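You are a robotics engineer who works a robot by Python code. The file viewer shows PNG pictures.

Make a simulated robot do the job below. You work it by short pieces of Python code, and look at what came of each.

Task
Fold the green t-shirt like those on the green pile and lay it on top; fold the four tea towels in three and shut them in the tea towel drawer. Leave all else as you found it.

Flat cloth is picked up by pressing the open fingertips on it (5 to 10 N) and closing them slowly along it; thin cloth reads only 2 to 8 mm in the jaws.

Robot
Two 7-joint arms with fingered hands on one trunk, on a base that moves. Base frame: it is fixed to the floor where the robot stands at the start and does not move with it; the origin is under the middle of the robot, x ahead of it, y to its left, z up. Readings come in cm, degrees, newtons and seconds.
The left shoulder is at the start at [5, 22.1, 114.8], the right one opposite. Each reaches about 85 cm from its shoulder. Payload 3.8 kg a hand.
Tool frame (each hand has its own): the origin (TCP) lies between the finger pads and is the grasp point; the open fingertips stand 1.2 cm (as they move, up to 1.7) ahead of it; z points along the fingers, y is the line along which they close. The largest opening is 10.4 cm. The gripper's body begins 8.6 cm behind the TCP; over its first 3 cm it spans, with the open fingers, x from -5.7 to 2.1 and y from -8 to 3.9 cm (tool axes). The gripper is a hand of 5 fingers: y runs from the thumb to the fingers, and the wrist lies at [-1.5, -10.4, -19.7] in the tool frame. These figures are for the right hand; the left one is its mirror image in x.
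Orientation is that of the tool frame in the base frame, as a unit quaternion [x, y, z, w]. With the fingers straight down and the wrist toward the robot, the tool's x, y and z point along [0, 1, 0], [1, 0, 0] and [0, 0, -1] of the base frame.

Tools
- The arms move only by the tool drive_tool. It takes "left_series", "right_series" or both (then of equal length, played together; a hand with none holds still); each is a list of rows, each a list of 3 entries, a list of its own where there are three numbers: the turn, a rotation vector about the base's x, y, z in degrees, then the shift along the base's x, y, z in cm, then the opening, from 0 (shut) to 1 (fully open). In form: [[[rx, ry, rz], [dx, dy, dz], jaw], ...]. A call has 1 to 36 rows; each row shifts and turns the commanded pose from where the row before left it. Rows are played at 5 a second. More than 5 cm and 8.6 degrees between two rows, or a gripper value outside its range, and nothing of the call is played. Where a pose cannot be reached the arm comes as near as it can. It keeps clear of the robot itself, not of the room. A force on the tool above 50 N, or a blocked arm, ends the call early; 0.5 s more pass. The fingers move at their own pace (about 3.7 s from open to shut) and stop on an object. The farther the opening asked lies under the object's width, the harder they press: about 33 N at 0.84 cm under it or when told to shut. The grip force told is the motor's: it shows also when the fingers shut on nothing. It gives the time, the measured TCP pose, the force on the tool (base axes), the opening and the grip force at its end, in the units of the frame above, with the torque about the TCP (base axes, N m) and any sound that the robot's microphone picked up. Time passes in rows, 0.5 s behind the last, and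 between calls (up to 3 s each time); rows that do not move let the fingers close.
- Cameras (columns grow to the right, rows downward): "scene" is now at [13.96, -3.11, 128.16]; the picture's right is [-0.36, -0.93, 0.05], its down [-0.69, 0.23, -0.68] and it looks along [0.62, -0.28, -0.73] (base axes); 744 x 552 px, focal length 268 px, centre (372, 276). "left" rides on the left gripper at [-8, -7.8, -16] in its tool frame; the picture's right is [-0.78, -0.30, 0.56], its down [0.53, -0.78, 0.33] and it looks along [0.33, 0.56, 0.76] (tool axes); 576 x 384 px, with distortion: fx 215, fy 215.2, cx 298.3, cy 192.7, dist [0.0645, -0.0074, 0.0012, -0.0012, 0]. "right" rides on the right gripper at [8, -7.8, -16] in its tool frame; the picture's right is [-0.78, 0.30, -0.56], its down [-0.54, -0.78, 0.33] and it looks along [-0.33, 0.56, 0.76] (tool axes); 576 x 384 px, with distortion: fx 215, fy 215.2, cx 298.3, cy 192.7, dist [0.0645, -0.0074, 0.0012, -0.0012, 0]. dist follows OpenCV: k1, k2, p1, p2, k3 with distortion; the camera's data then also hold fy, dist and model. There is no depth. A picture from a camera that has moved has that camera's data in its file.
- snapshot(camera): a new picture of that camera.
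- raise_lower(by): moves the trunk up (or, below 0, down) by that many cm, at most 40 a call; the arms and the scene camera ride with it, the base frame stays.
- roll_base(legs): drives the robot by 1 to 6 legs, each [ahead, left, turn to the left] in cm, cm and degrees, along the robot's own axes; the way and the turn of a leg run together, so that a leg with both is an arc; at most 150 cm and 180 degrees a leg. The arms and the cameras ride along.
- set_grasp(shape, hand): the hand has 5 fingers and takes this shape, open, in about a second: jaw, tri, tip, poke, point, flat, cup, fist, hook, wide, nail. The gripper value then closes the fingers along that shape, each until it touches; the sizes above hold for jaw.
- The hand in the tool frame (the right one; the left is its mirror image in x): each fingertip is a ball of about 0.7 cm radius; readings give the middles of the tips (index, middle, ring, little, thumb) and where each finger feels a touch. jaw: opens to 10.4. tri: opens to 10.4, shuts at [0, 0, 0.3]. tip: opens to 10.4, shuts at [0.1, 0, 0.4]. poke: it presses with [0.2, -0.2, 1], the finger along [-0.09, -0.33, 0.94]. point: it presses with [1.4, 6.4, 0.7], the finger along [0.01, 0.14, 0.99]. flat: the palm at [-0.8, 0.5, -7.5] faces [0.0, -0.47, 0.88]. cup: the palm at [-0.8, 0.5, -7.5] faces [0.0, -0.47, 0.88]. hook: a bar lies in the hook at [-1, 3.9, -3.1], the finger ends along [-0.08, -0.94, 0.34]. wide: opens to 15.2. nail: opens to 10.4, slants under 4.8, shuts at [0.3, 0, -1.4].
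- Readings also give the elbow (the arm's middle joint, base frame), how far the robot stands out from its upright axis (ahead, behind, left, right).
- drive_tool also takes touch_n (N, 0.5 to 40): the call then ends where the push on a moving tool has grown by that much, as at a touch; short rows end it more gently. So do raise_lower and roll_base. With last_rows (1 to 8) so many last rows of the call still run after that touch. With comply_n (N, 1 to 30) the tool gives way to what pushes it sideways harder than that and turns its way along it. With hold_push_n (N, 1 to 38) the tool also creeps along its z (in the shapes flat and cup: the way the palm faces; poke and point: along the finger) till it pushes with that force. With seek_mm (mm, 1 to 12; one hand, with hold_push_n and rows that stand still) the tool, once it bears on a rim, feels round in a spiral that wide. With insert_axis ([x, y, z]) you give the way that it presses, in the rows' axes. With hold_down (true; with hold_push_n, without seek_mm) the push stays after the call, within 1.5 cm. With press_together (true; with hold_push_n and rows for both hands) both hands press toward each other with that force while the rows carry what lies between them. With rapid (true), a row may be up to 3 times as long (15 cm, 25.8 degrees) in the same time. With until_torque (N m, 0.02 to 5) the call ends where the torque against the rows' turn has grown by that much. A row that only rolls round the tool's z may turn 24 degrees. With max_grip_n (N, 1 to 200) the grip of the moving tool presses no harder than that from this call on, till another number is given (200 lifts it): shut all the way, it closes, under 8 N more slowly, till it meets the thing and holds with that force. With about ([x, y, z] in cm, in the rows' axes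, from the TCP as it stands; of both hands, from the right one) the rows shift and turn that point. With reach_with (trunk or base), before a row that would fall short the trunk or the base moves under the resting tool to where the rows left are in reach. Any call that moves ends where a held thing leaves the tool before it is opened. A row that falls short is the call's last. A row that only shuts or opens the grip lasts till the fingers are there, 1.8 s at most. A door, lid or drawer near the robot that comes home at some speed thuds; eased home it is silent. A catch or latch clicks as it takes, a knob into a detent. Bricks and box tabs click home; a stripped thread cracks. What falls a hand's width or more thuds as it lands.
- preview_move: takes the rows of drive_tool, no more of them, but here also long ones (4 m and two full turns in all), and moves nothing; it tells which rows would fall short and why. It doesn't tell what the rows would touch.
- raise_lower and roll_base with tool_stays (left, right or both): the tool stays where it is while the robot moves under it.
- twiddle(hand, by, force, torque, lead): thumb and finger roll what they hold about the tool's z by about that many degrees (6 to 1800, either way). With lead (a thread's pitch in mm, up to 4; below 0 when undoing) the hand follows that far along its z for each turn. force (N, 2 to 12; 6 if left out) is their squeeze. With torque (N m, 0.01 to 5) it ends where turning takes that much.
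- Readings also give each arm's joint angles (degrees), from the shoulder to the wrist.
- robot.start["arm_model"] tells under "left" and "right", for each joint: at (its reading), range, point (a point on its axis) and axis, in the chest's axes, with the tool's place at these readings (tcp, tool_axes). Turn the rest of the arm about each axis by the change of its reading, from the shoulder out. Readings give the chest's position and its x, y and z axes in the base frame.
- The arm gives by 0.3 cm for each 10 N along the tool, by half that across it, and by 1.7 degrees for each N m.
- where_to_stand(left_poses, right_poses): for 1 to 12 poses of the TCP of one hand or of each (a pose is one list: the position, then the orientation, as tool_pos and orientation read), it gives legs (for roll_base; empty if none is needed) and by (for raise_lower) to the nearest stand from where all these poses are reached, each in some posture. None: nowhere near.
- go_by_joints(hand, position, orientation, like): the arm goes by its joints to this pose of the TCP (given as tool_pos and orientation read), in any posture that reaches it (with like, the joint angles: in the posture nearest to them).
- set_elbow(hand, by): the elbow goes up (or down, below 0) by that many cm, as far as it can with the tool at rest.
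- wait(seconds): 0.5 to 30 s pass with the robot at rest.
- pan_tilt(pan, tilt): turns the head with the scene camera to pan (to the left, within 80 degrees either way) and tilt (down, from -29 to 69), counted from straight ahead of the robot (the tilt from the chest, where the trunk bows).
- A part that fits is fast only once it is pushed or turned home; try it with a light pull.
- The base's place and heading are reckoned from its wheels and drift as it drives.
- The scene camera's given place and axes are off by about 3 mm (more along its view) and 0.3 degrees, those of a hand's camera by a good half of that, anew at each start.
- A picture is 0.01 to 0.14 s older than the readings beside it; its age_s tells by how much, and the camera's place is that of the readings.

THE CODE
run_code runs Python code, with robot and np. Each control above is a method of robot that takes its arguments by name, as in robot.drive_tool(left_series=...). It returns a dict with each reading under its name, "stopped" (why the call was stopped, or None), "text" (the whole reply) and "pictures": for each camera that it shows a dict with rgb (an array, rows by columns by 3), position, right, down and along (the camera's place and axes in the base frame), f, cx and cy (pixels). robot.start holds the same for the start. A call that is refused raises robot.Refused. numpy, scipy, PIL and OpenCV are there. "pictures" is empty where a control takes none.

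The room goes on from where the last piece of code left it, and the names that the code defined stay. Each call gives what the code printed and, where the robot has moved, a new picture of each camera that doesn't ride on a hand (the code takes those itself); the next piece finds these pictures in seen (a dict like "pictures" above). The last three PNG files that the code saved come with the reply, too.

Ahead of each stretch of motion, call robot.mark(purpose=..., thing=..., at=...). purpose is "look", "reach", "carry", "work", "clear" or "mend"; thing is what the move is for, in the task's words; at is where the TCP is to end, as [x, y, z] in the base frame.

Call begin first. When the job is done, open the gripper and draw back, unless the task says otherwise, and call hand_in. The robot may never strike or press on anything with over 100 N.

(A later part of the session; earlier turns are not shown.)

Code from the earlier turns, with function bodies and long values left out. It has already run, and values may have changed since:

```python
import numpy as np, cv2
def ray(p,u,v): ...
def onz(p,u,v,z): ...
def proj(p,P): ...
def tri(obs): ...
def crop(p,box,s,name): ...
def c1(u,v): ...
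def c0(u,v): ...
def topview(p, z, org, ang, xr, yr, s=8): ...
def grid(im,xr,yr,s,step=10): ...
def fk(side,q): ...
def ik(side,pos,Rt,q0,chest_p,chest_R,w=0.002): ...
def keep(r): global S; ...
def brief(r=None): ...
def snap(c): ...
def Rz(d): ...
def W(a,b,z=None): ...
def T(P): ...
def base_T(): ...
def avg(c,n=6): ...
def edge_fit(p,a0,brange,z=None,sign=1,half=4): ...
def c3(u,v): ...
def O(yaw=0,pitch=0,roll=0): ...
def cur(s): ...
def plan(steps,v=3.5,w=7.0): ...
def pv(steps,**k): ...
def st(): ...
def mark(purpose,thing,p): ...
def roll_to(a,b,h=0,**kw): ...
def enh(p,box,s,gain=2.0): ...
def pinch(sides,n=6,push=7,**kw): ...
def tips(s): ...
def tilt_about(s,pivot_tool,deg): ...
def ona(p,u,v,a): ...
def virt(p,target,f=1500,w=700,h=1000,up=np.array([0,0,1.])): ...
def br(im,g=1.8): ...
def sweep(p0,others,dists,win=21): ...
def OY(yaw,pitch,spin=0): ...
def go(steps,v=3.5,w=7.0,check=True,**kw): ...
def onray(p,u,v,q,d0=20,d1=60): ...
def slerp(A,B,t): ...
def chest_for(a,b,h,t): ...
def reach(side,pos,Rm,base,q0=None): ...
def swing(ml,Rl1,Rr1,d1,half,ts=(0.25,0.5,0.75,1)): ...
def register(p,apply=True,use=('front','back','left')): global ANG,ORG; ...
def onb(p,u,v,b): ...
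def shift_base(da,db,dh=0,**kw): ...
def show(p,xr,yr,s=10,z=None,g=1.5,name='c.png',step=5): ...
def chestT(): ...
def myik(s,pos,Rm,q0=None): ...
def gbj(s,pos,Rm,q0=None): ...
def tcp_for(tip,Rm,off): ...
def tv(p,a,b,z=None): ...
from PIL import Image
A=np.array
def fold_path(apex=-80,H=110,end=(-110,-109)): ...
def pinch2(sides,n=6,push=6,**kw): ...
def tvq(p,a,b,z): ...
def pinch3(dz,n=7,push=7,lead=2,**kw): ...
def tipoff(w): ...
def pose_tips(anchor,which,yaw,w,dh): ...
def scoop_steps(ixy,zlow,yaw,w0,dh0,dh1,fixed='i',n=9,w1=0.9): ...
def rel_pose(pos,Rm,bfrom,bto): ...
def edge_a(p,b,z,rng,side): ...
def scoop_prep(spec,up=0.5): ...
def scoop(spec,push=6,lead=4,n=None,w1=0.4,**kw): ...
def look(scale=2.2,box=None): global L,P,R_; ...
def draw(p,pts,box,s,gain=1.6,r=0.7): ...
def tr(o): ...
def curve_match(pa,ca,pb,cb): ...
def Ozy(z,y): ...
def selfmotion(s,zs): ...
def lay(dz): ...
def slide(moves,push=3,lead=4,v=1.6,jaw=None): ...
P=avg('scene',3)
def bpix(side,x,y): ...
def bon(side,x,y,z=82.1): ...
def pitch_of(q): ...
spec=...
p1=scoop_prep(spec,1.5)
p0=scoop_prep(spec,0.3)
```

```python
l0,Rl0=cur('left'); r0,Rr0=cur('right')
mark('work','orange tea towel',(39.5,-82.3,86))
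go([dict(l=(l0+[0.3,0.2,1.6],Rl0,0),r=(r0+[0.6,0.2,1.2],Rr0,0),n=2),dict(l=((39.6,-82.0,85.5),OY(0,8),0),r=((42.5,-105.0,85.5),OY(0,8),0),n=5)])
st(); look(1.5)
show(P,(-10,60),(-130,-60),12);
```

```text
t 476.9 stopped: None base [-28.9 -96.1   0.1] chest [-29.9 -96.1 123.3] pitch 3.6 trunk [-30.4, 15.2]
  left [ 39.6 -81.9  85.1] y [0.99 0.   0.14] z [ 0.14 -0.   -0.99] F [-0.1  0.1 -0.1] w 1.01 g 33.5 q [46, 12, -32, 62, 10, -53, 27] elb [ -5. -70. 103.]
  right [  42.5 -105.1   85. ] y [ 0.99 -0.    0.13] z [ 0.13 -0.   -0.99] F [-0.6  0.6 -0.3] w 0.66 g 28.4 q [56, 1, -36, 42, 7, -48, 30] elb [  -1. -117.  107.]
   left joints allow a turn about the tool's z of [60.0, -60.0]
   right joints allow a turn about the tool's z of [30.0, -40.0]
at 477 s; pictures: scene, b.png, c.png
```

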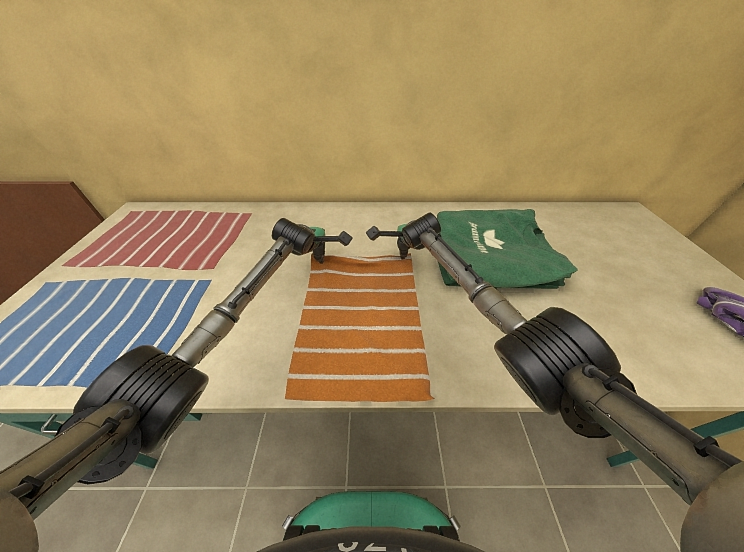

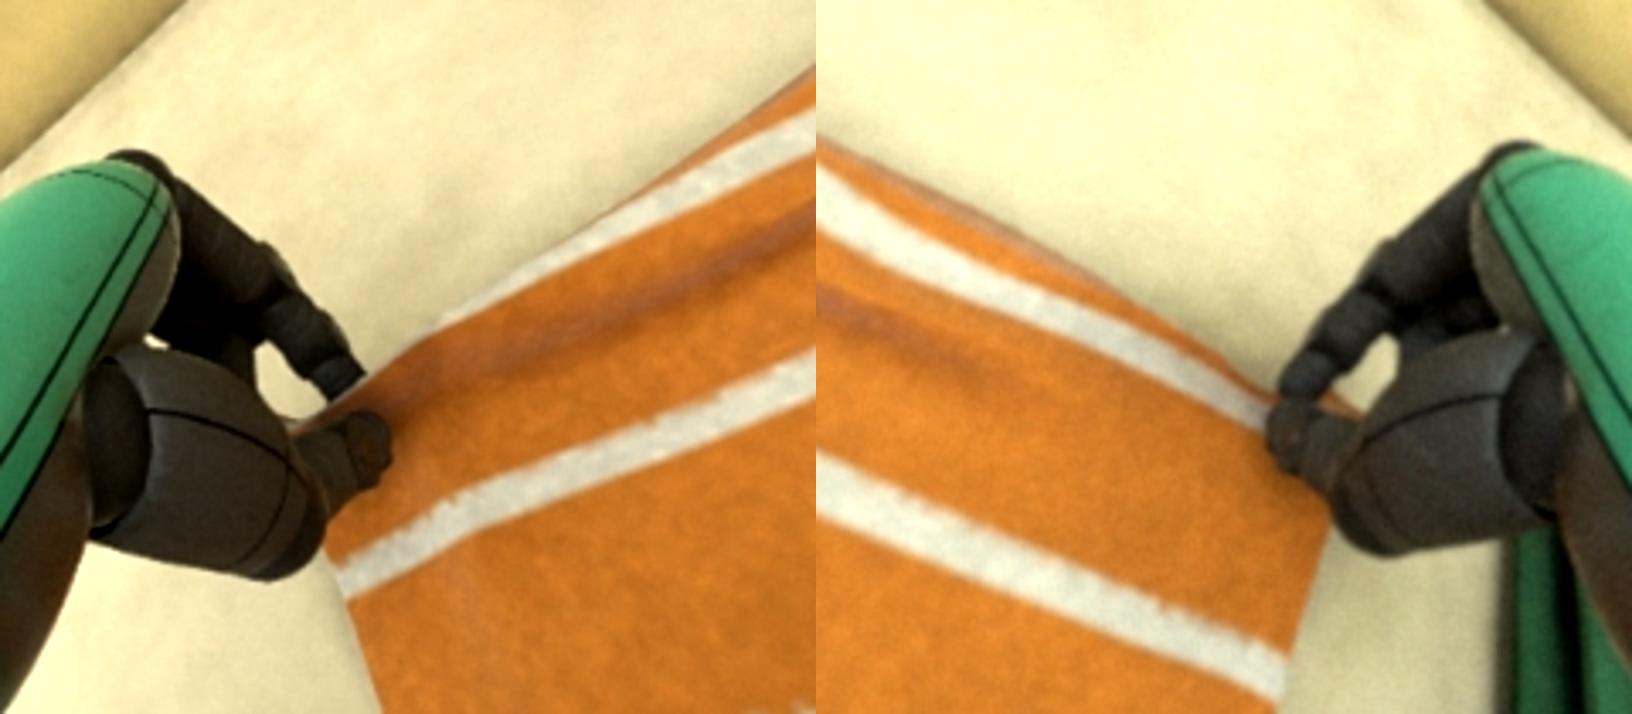

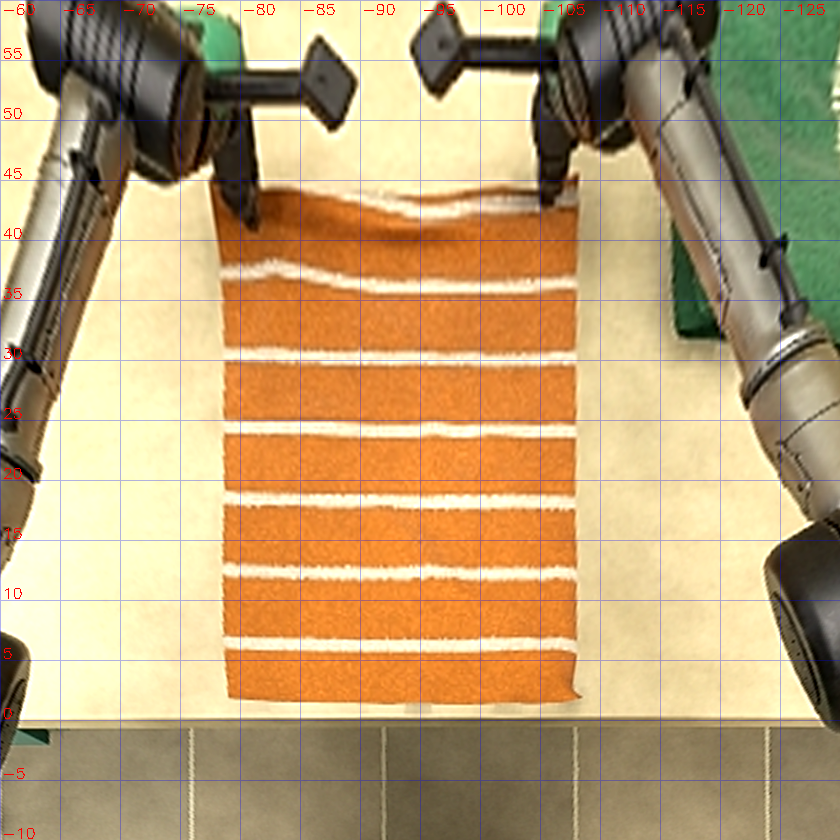

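```python
mark('work','orange tea towel',(27,-82,85))
go([dict(l=((41.0,-82.0,86.0),OY(0,8),0),r=((44.0,-105.0,86.0),OY(0,8),0),n=2),
    dict(l=((35.8,-81.8,88.8),OY(0,12),0),r=((36.5,-105.0,91.2),OY(0,12),0),n=4),
    dict(l=((30.5,-81.8,88.0),OY(0,22),0),r=((28.8,-105.0,89.8),OY(0,22),0),n=4),
    dict(l=((27.2,-81.8,85.6),OY(0,30),0),r=((24.2,-105.0,85.9),OY(0,30),0),n=4)])
st(); look(1.5)
show(P,(-10,60),(-130,-60),12);
```

```text
t 480.8 stopped: None base [-28.9 -96.1   0.1] chest [-29.9 -96.1 123.2] pitch 3.6 trunk [-30.4, 15.2]
  left [ 27.2 -81.8  85.6] y [ 0.87 -0.    0.5 ] z [ 0.5   0.   -0.87] F [ 0.4  0.2 -0.2] w 0.94 g 32.9 q [10, 24, -29, 104, -22, -44, 50] elb [-20. -64.  96.]
  right [  24.2 -104.9   85.8] y [0.87 0.01 0.5 ] z [ 0.5  -0.   -0.87] F [-0.2  0.4  0.1] w 0.62 g 28.1 q [13, 24, -41, 107, -29, -52, 60] elb [ -19. -128.   96.]
   left joints allow a turn about the tool's z of [60.0, -70.0]
   right joints allow a turn about the tool's z of [70.0, -80.0]
at 481 s; pictures: scene, b.png, c.png
```

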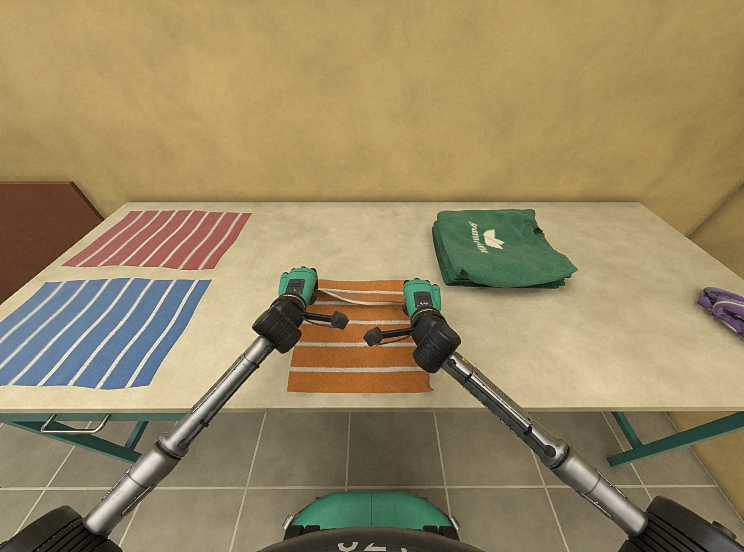

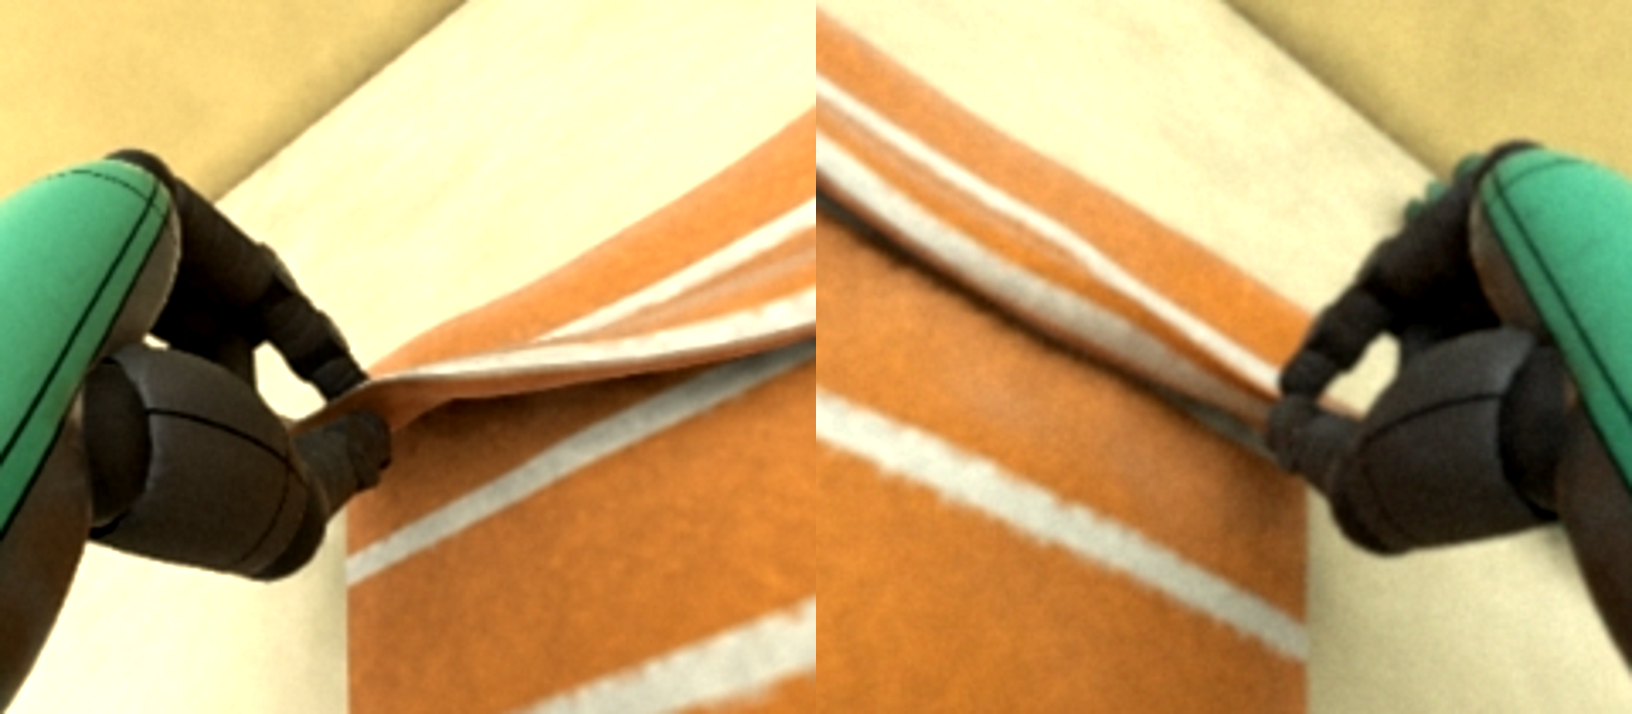

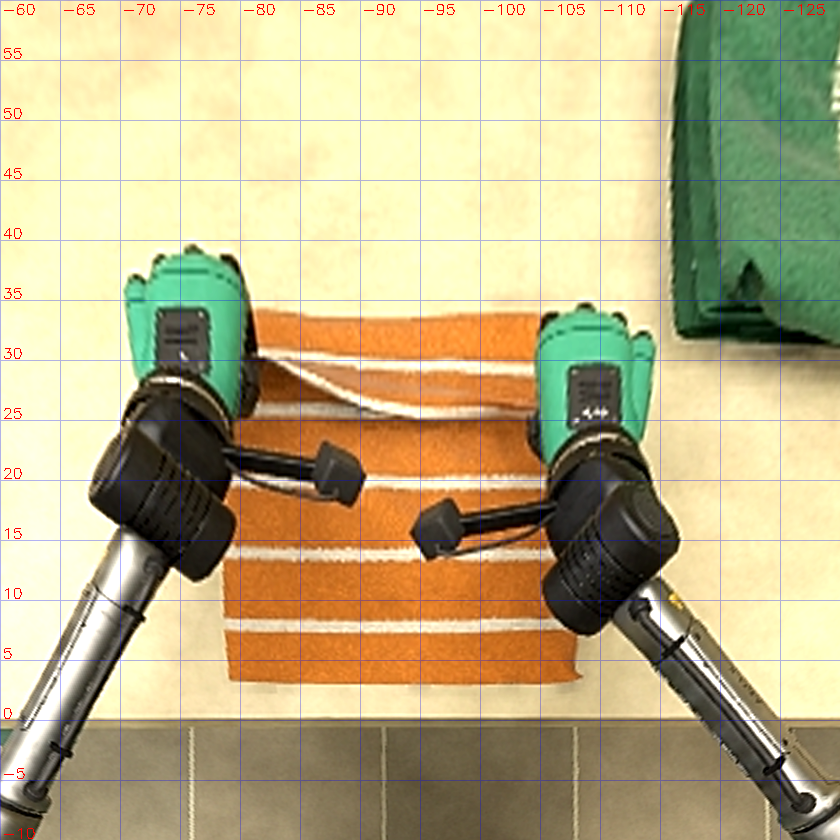

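```python
def open_fixed(side,w1,fixed='t',shift=(0,0,0),Rm=None):
    "pose after opening to w1 with the given tip staying (plus shift)"
    p,R0=cur(side); t=tips(side)[4 if fixed=='t' else 0]; Rm=R0 if Rm is None else Rm
    oi,ot=tipoff(w1); return (t+A(shift)-Rm@(ot if fixed=='t' else oi),Rm,w1/10.4)
def open_steps(spec,n=6):
    "spec: side->(w1,fixed,shift,Rm)"
    out=[]
    for k in range(1,n+1):
        t=k/n; d={}
        for s,(w1,fx,sh,Rm) in spec.items():
            w0=max(S[s+'_width']-0.3,0.2); R0=cur(s)[1]
            d[s[0]]=open_fixed(s,w0+(w1-w0)*t,fx,A(sh)*t,None if Rm is None else slerp(R0,Rm,t))
        out.append(dict(**d,n=1))
    return out
mark('clear','orange tea towel',(27,-82,86))
go(open_steps({'left':(5.5,'t',(-2.0,0,-0.6),OY(0,15)),'right':(5.5,'t',(-2.0,0,-0.6),OY(0,15))},n=9))
st(); print(tips('left')[[0,4]].round(1),tips('right')[[0,4]].round(1)); look(1.5)
show(P,(-10,60),(-130,-60),12);
```

```text
t 483.3 stopped: None base [-28.9 -96.1   0.1] chest [-29.8 -96.1 123.2] pitch 3.6 trunk [-30.4, 15.2]
  left [ 28.  -81.9  85.8] y [0.97 0.   0.26] z [ 0.26  0.   -0.97] F [-0.   0.1 -0.2] w 5.29 g 0.0 q [21, 24, -31, 100, -1, -59, 39] elb [-15. -64.  98.]
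  right [  25.3 -105.    86.2] y [0.97 0.   0.26] z [ 0.26 -0.   -0.97] F [-0.7  0.9 -0.4] w 5.36 g 0.1 q [22, 22, -39, 104, -6, -65, 46] elb [ -15. -127.   98.]
   left joints allow a turn about the tool's z of [200.0, -170.0]
   right joints allow a turn about the tool's z of [90.0, -220.0]
[[ 31.4 -81.8  86.3]
 [ 24.7 -81.9  84.5]] [[  28.7 -105.    86.8]
 [  21.9 -105.    85. ]]
at 483 s; pictures: scene, b.png, c.png
```

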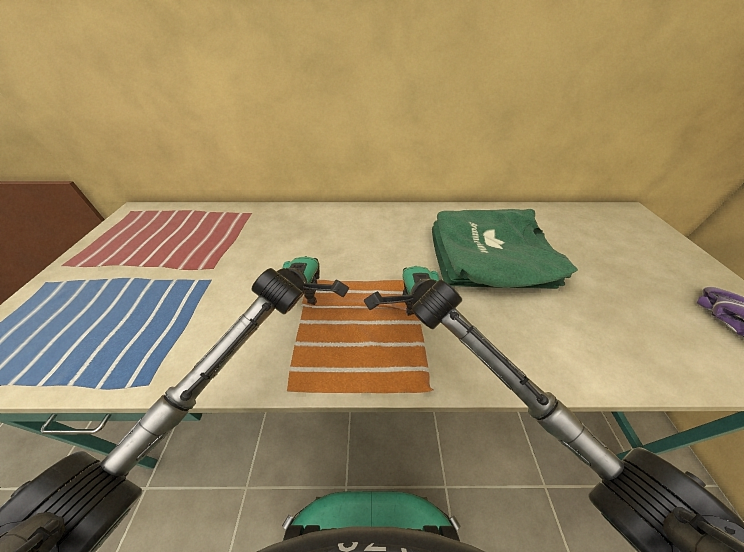

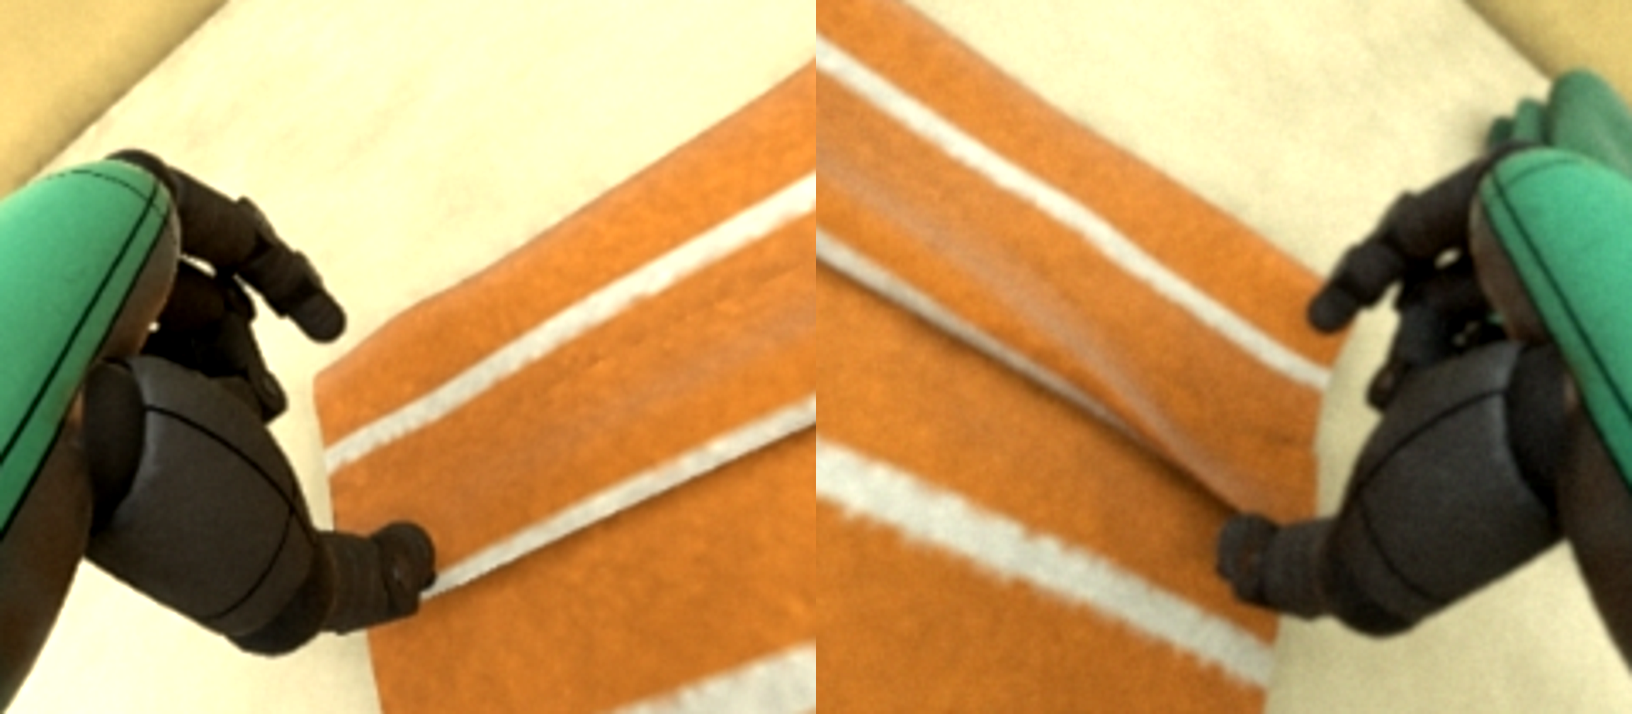

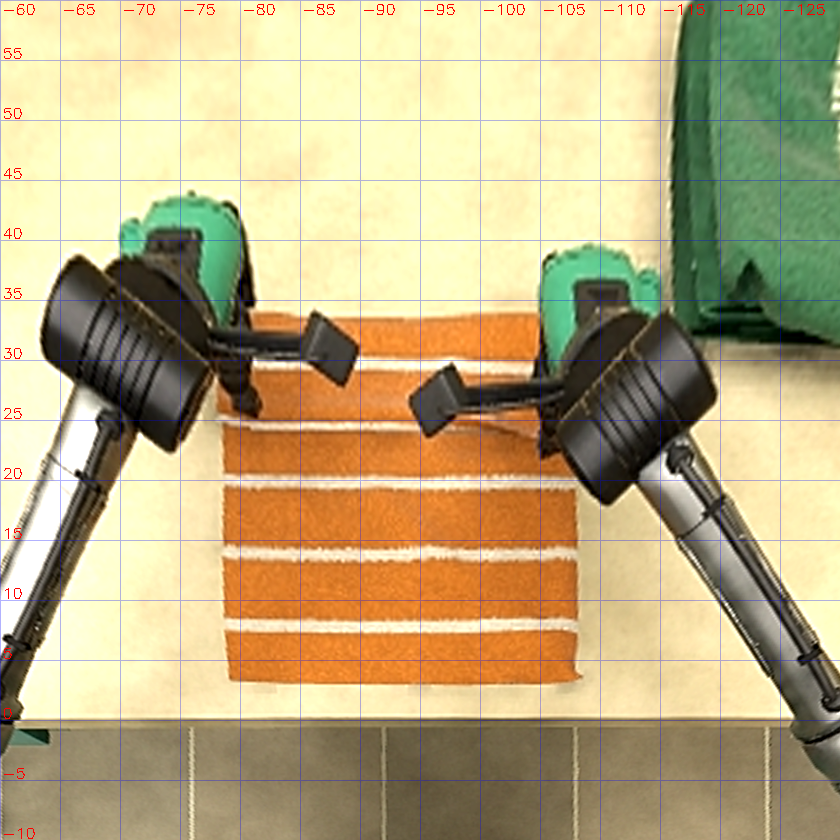

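```python
L=avg('left',8);R_=avg('right',8);P=avg('scene',8)
def contrast(p,box,s,ch=1,lo=None,hi=None):
    im=np.array(Image.fromarray(p['rgb']).crop(box).resize((int((box[2]-box[0])*s),int((box[3]-box[1])*s)),Image.BICUBIC)).astype(float)
    return im
def clahe(p,box,s,clip=4):
    im=contrast(p,box,s).astype(np.uint8); lab=cv2.cvtColor(im,cv2.COLOR_RGB2LAB)
    lab[...,0]=cv2.createCLAHE(clipLimit=clip,tileGridSize=(3,3)).apply(lab[...,0]); return cv2.cvtColor(lab,cv2.COLOR_LAB2RGB)
Image.fromarray(clahe(L,(270,90,576,330),4)).save('a.png')
Image.fromarray(clahe(R_,(20,80,326,320),4)).save('b.png')
Image.fromarray(clahe(P,(285,265,445,345),8)).save('c.png')
```

```text
at 483 s; pictures: a.png, b.png, c.png
```

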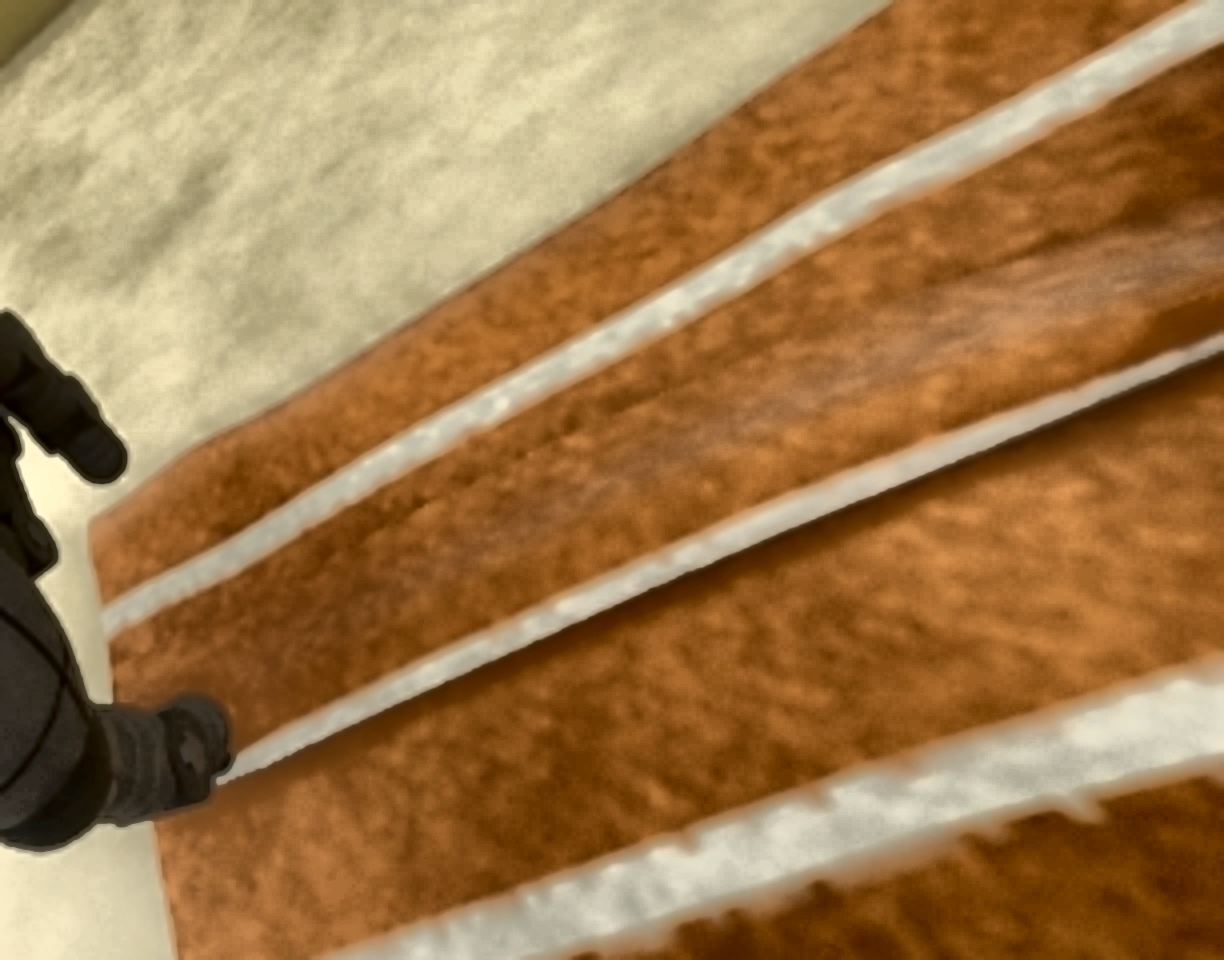

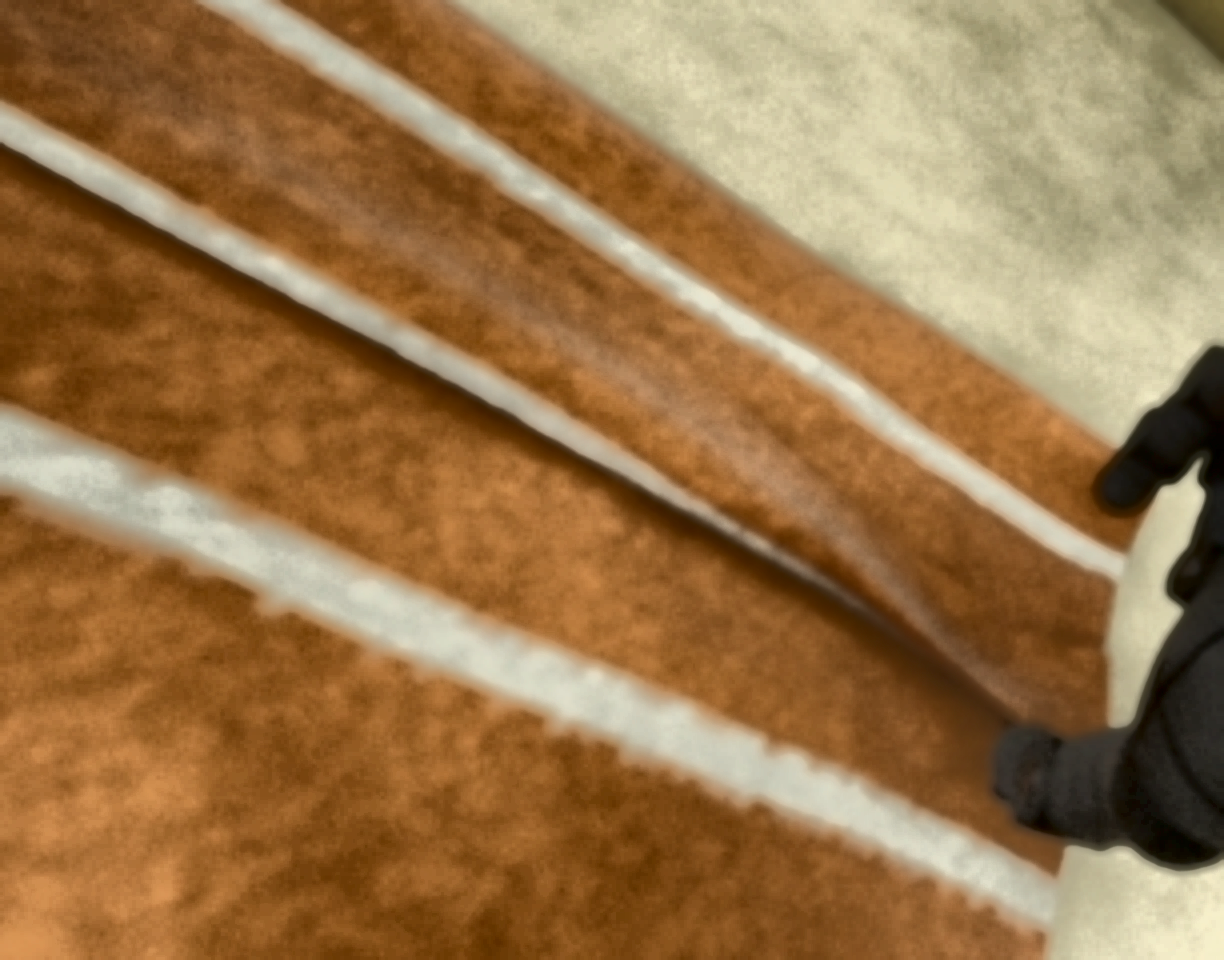

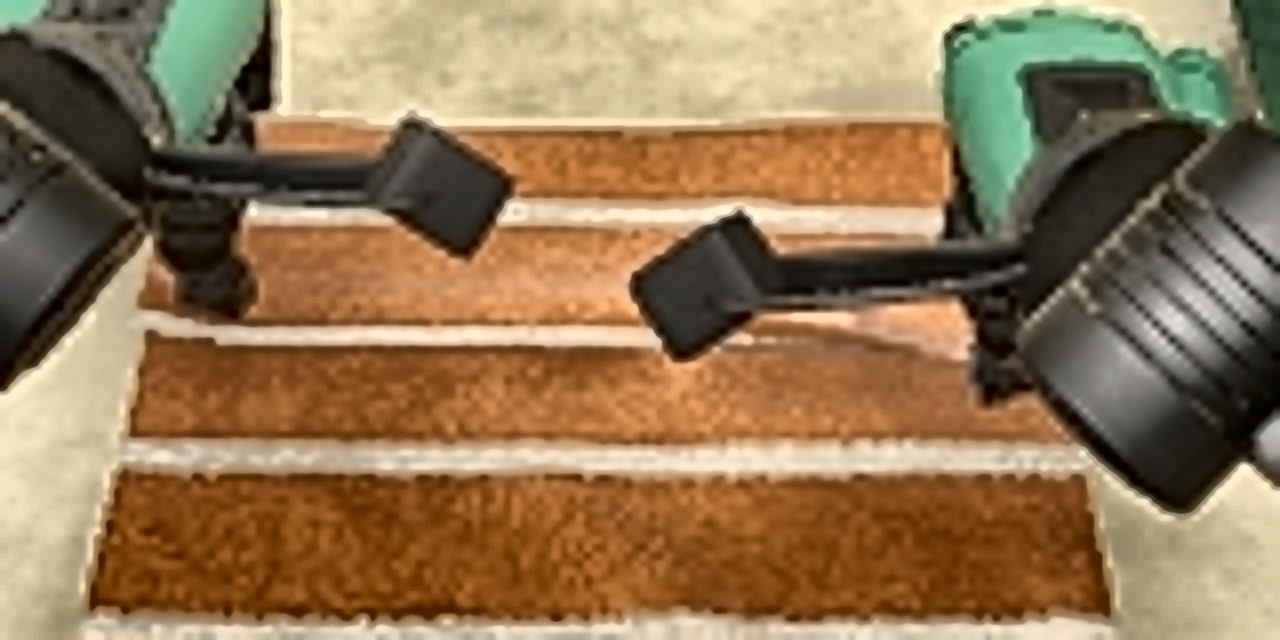

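```python
def lp(x,y,z): return T(onz(L,x/4+270,y/4+90,z)).round(1)
def rp(x,y,z): return T(onz(R_,x/4+20,y/4+80,z)).round(1)
for z in (82.4,83.0):
    print('z',z)
    print(' L F1',lp(88,522,z),lp(190,448,z),lp(420,318,z),'stripe2',lp(104,622,z),lp(300,512,z),'edge',lp(112,660,z),lp(420,500,z),'fold',lp(225,785,z),lp(500,655,z))
    print(' R F1',rp(1115,450,z),rp(900,305,z),'stripe2',rp(1122,568,z),rp(940,452,z),'edge?',rp(1108,655,z),'fold',rp(1000,720,z),rp(800,585,z))
print('base stripe',lp(400,945,82.1),rp(1050,905,82.1))
print(T(L['position']).round(1),T(R_['position']).round(1),T(P['position']).round(1))
for v in (281,292,307): print([T(onz(P,365,v,z)).round(1)[0] for z in (82.4,83.0)])
```

```text
z 82.4
 L F1 [ 33.6 -78.5  82.4] [ 33.9 -82.5  82.4] [ 33.3 -89.7  82.4] stripe2 [ 30.  -78.6  82.4] [ 29.8 -84.8  82.4] edge [ 28.8 -78.6  82.4] [ 28.5 -87.5  82.4] fold [ 24.5 -81.   82.4] [ 24.6 -87.4  82.4]
 R F1 [  35.  -106.8   82.4] [ 34.9 -98.3  82.4] stripe2 [  30.5 -107.9   82.4] [  30.5 -101.3   82.4] edge? [  27.4 -107.9   82.4] fold [  24.1 -105.2   82.4] [ 24.8 -99.6  82.4]
z 83.0
 L F1 [ 33.  -78.9  83. ] [ 33.3 -82.7  83. ] [ 32.7 -89.7  83. ] stripe2 [ 29.5 -79.   83. ] [ 29.4 -85.   83. ] edge [ 28.3 -79.   83. ] [ 28.  -87.6  83. ] fold [ 24.3 -81.3  83. ] [ 24.3 -87.5  83. ]
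 R F1 [  34.3 -106.4   83. ] [ 34.1 -98.3  83. ] stripe2 [  29.9 -107.5   83. ] [  29.9 -101.1   83. ] edge? [  26.9 -107.5   83. ] fold [  23.7 -104.9   83. ] [ 24.4 -99.5  83. ]
base stripe [ 20.9 -83.5  82.1] [  20.9 -107.8   82.1]
[ 16.4 -89.8  99.3] [ 13.6 -97.   99.7] [-17.6 -96.1 136.6]
[np.float64(33.4), np.float64(32.8)]
[np.float64(29.3), np.float64(28.8)]
[np.float64(24.3), np.float64(23.8)]
at 483 s; pictures: none, as the robot has not moved
```

```python
spec={'left':dict(xy=(28.2,-81.9),yaw=0,w=5.4,dh0=0.6,dh1=0.5,fixed='t'),'right':dict(xy=(28.5,-104.7),yaw=0,w=6.0,dh0=0.6,dh1=0.5,fixed='t')}
mark('reach','orange tea towel',(29.5,-81.9,83.2))
p1=scoop_prep(spec,2.0); p0=scoop_prep(spec,0.3)
l0,Rl0=cur('left'); r0,Rr0=cur('right')
go([dict(l=(l0+[0.5,0,1.2],Rl0,0.52),r=(r0+[0.5,0,1.2],Rr0,0.57),n=1),dict(**p1,n=4),dict(**p0,n=2)])
print(tips('left')[[0,4]].round(1),tips('right')[[0,4]].round(1))
look(1.5)
Image.open('b.png').save('a.png')
```

```text
[[ 35.1 -81.9  83. ]
 [ 28.2 -82.   83.5]] [[  36.  -104.7   83.2]
 [  28.7 -104.7   83.8]]
at 485 s; pictures: scene, b.png, a.png
```

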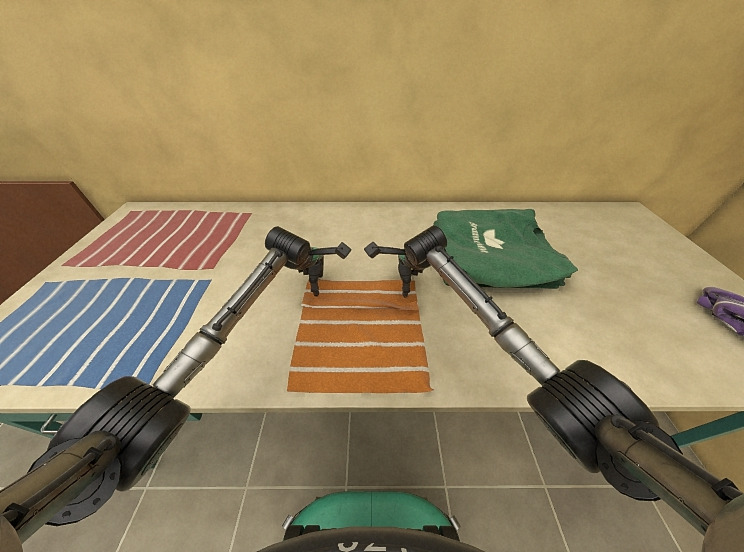

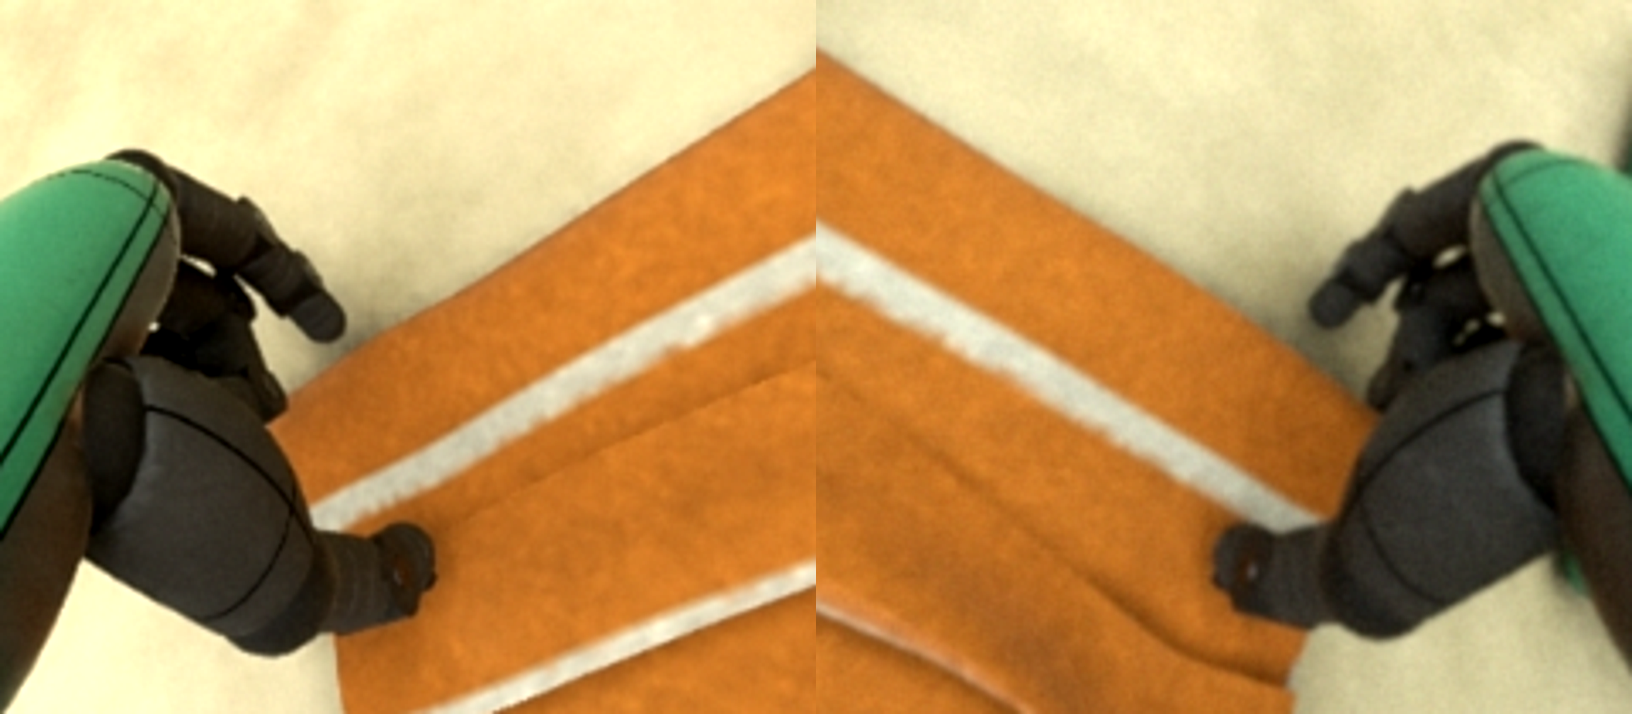

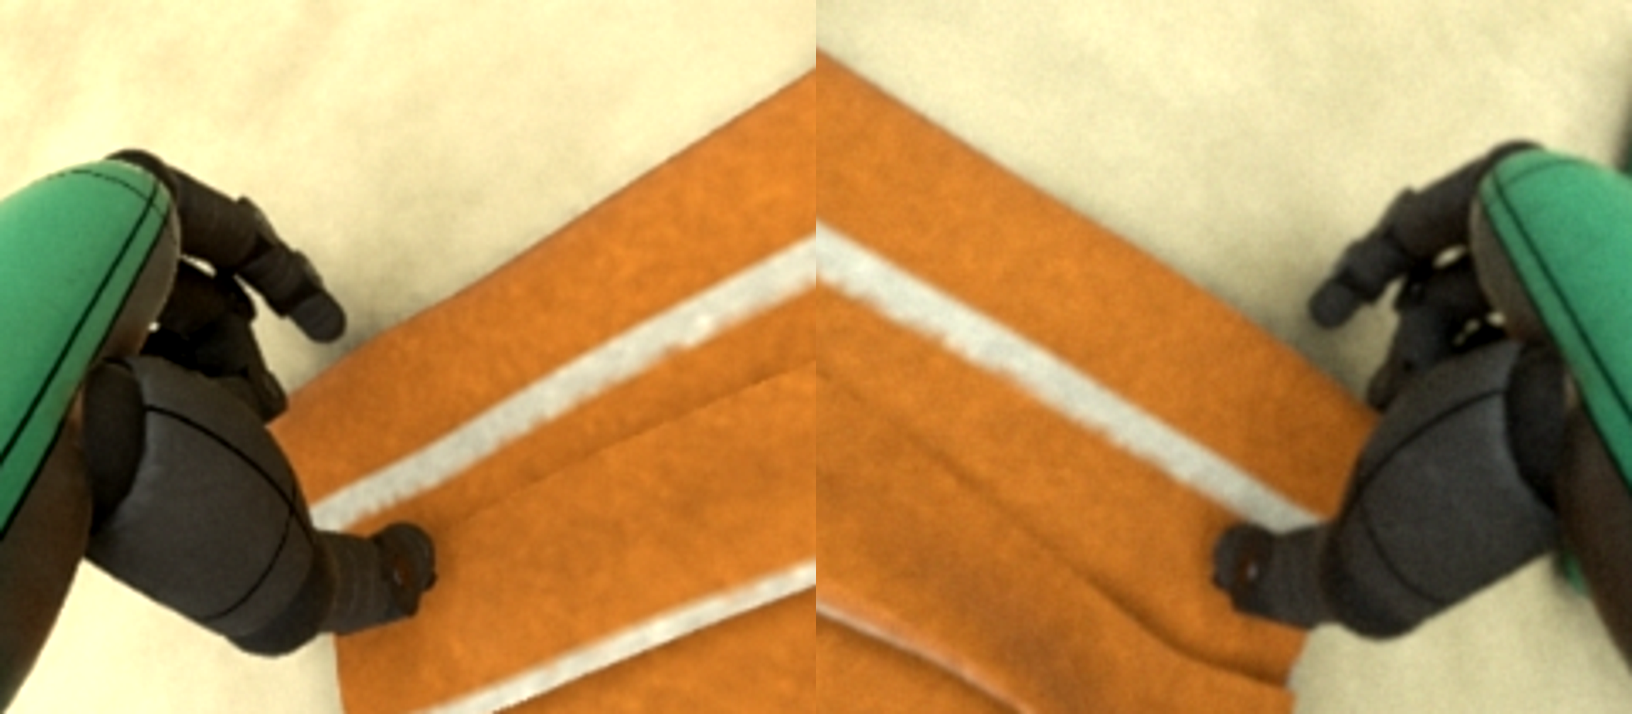

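```python
scoop(spec,push=6,n=13,lead=3)
st(); print(tips('left')[[0,4]].round(1),tips('right')[[0,4]].round(1))
look(1.5); show(P,(-10,60),(-130,-60),12);
```

```text
t 489.5 stopped: None base [-28.9 -96.1   0.1] chest [-30.  -96.1 123.2] pitch 3.6 trunk [-30.4, 15.2]
  left [ 29.3 -81.9  82.7] y [ 0.99  0.   -0.17] z [-0.17  0.   -0.99] F [2.  0.4 6.2] w 0.95 g 33.5 q [37, 16, -31, 77, 17, -75, 26] elb [ -8. -68. 101.]
  right [  29.6 -104.7   83.3] y [ 0.99 -0.   -0.16] z [-0.16  0.01 -0.99] F [ 0.9 -0.2  7.4] w 1.05 g 28.3 q [41, 11, -36, 73, 15, -76, 32] elb [  -6. -122.  102.]
   left_mean force [2.4, 0.04, 6.65]
   left_touch [[-0.39, 0.82, 0.97], None, None, None, None]
   right_mean force [1.47, 0.47, 6.8]
   right_touch [[0.51, 0.8, 1.06], None, None, None, None]
   left joints allow a turn about the tool's z of [80.0, -80.0]
   right joints allow a turn about the tool's z of [70.0, -80.0]
[[ 30.  -82.   82.3]
 [ 28.7 -82.   82.8]] [[  30.3 -104.5   83. ]
 [  29.1 -104.6   83.3]]
at 489 s; pictures: scene, b.png, c.png
```

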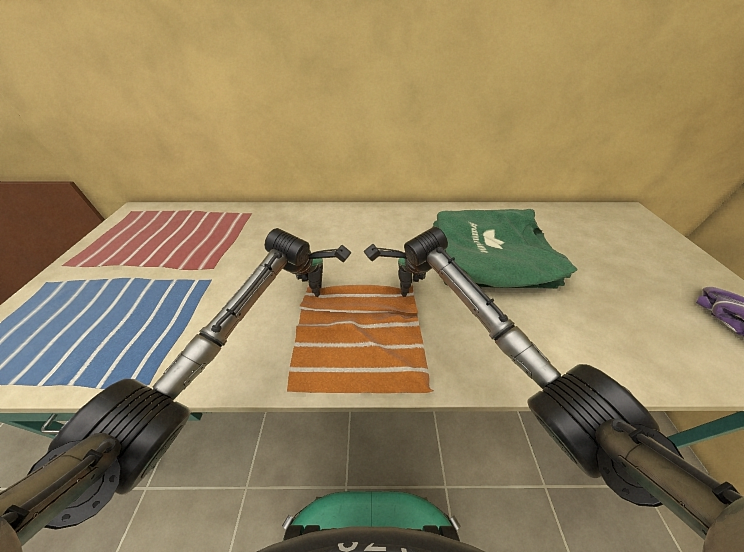

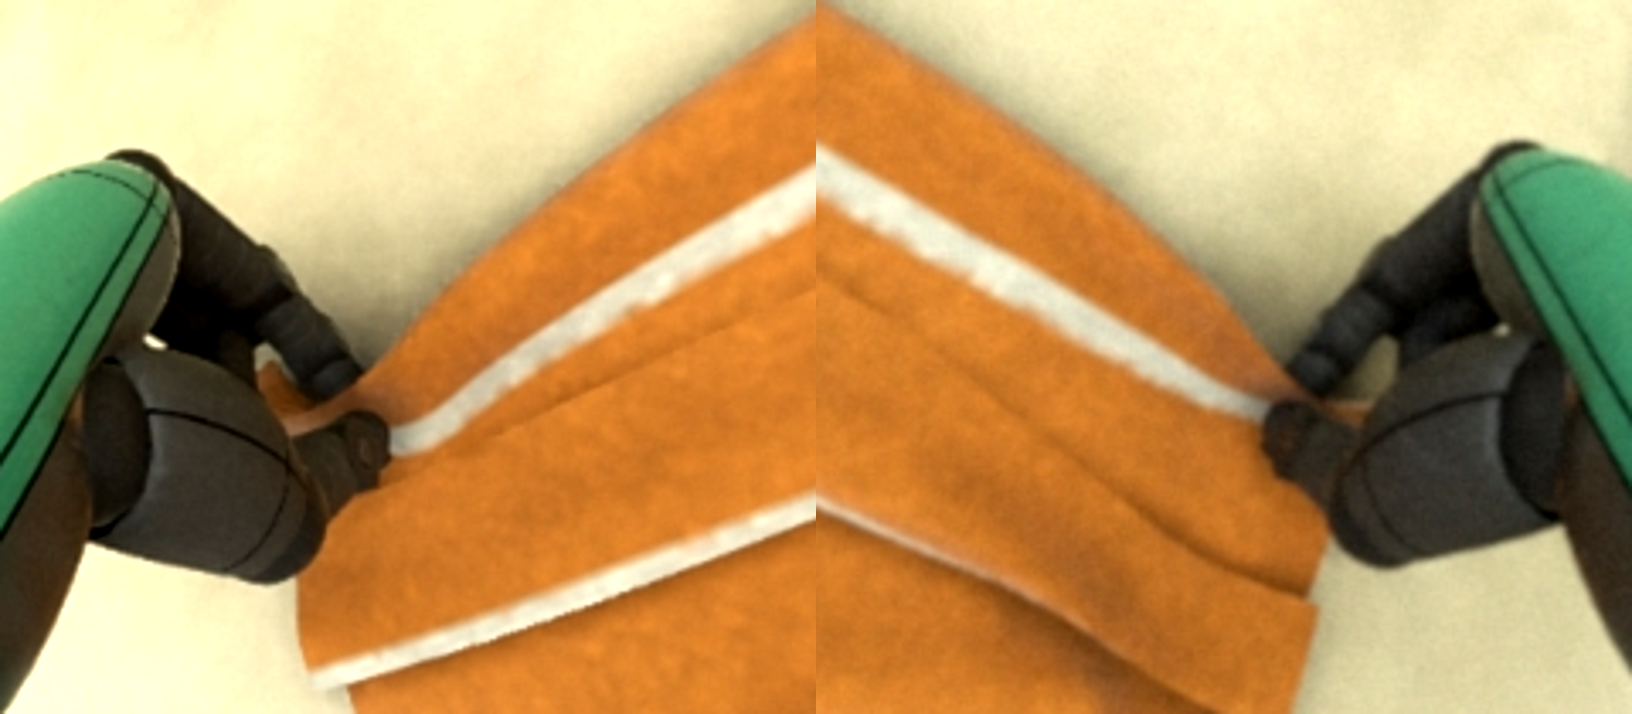

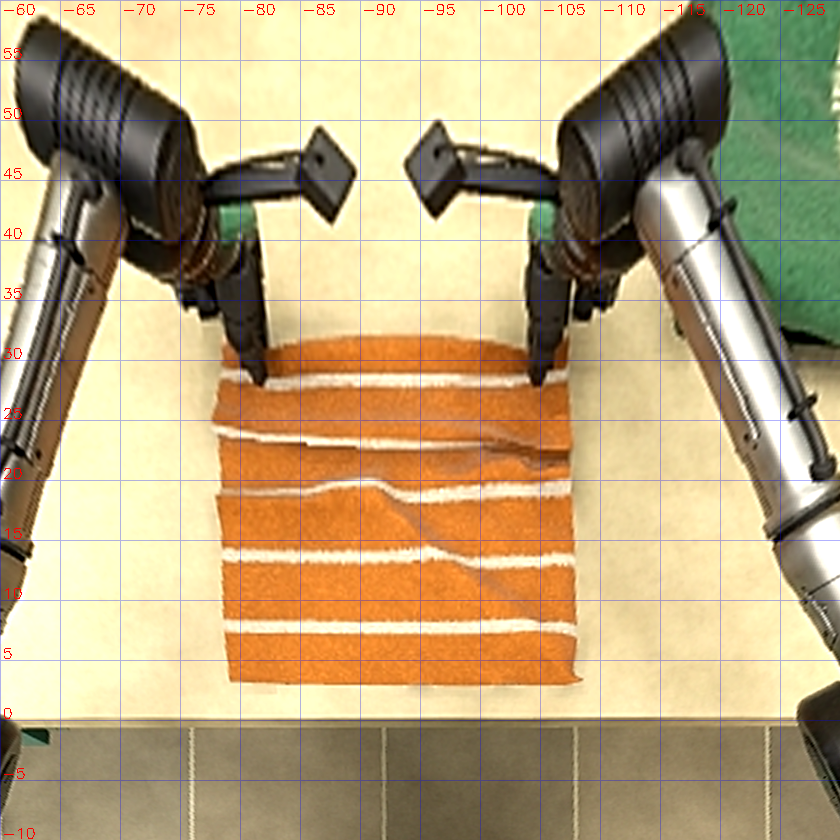

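```python
mark('work','orange tea towel',(21,-82,96))
l0,Rl0=cur('left'); r0,Rr0=cur('right')
go([dict(l=(l0+[0,0,2.0],Rl0,0),r=(r0+[0,0,1.6],Rr0,0),n=2),
    dict(l=((27.5,-81.7,90.5),OY(0,-2),0),r=((27.8,-104.9,90.7),OY(0,-2),0),n=3),
    dict(l=((21.5,-81.7,96.3),OY(0,8),0),r=((21.8,-104.9,96.5),OY(0,8),0),n=4)])
st(); look(1.5)
Image.fromarray(enh(P,(260,200,480,420),5,1.5)).save('a.png')
Image.fromarray(np.concatenate([enh(L,(200,60,576,384),2.1,1.5),enh(R_,(0,60,376,384),2.1,1.5)],1)).save('b.png')
```

```text
t 491.8 stopped: None base [-28.9 -96.1   0.1] chest [-29.9 -96.1 123.2] pitch 3.6 trunk [-30.4, 15.2]
  left [ 21.3 -81.6  96. ] y [ 0.99 -0.    0.14] z [ 0.14 -0.   -0.99] F [-0.3  0.2 -0.4] w 0.78 g 32.9 q [23, 27, -26, 121, 10, -86, 35] elb [-14. -62.  99.]
  right [  21.6 -104.9   96. ] y [0.99 0.   0.14] z [ 0.14 -0.01 -0.99] F [-0.7  0.5 -1. ] w 0.5 g 27.8 q [31, 23, -37, 117, 6, -89, 42] elb [ -11. -128.  100.]
   left joints allow a turn about the tool's z of [220.0, -70.0]
   right joints allow a turn about the tool's z of [60.0, -220.0]
at 492 s; pictures: scene, a.png, b.png
```

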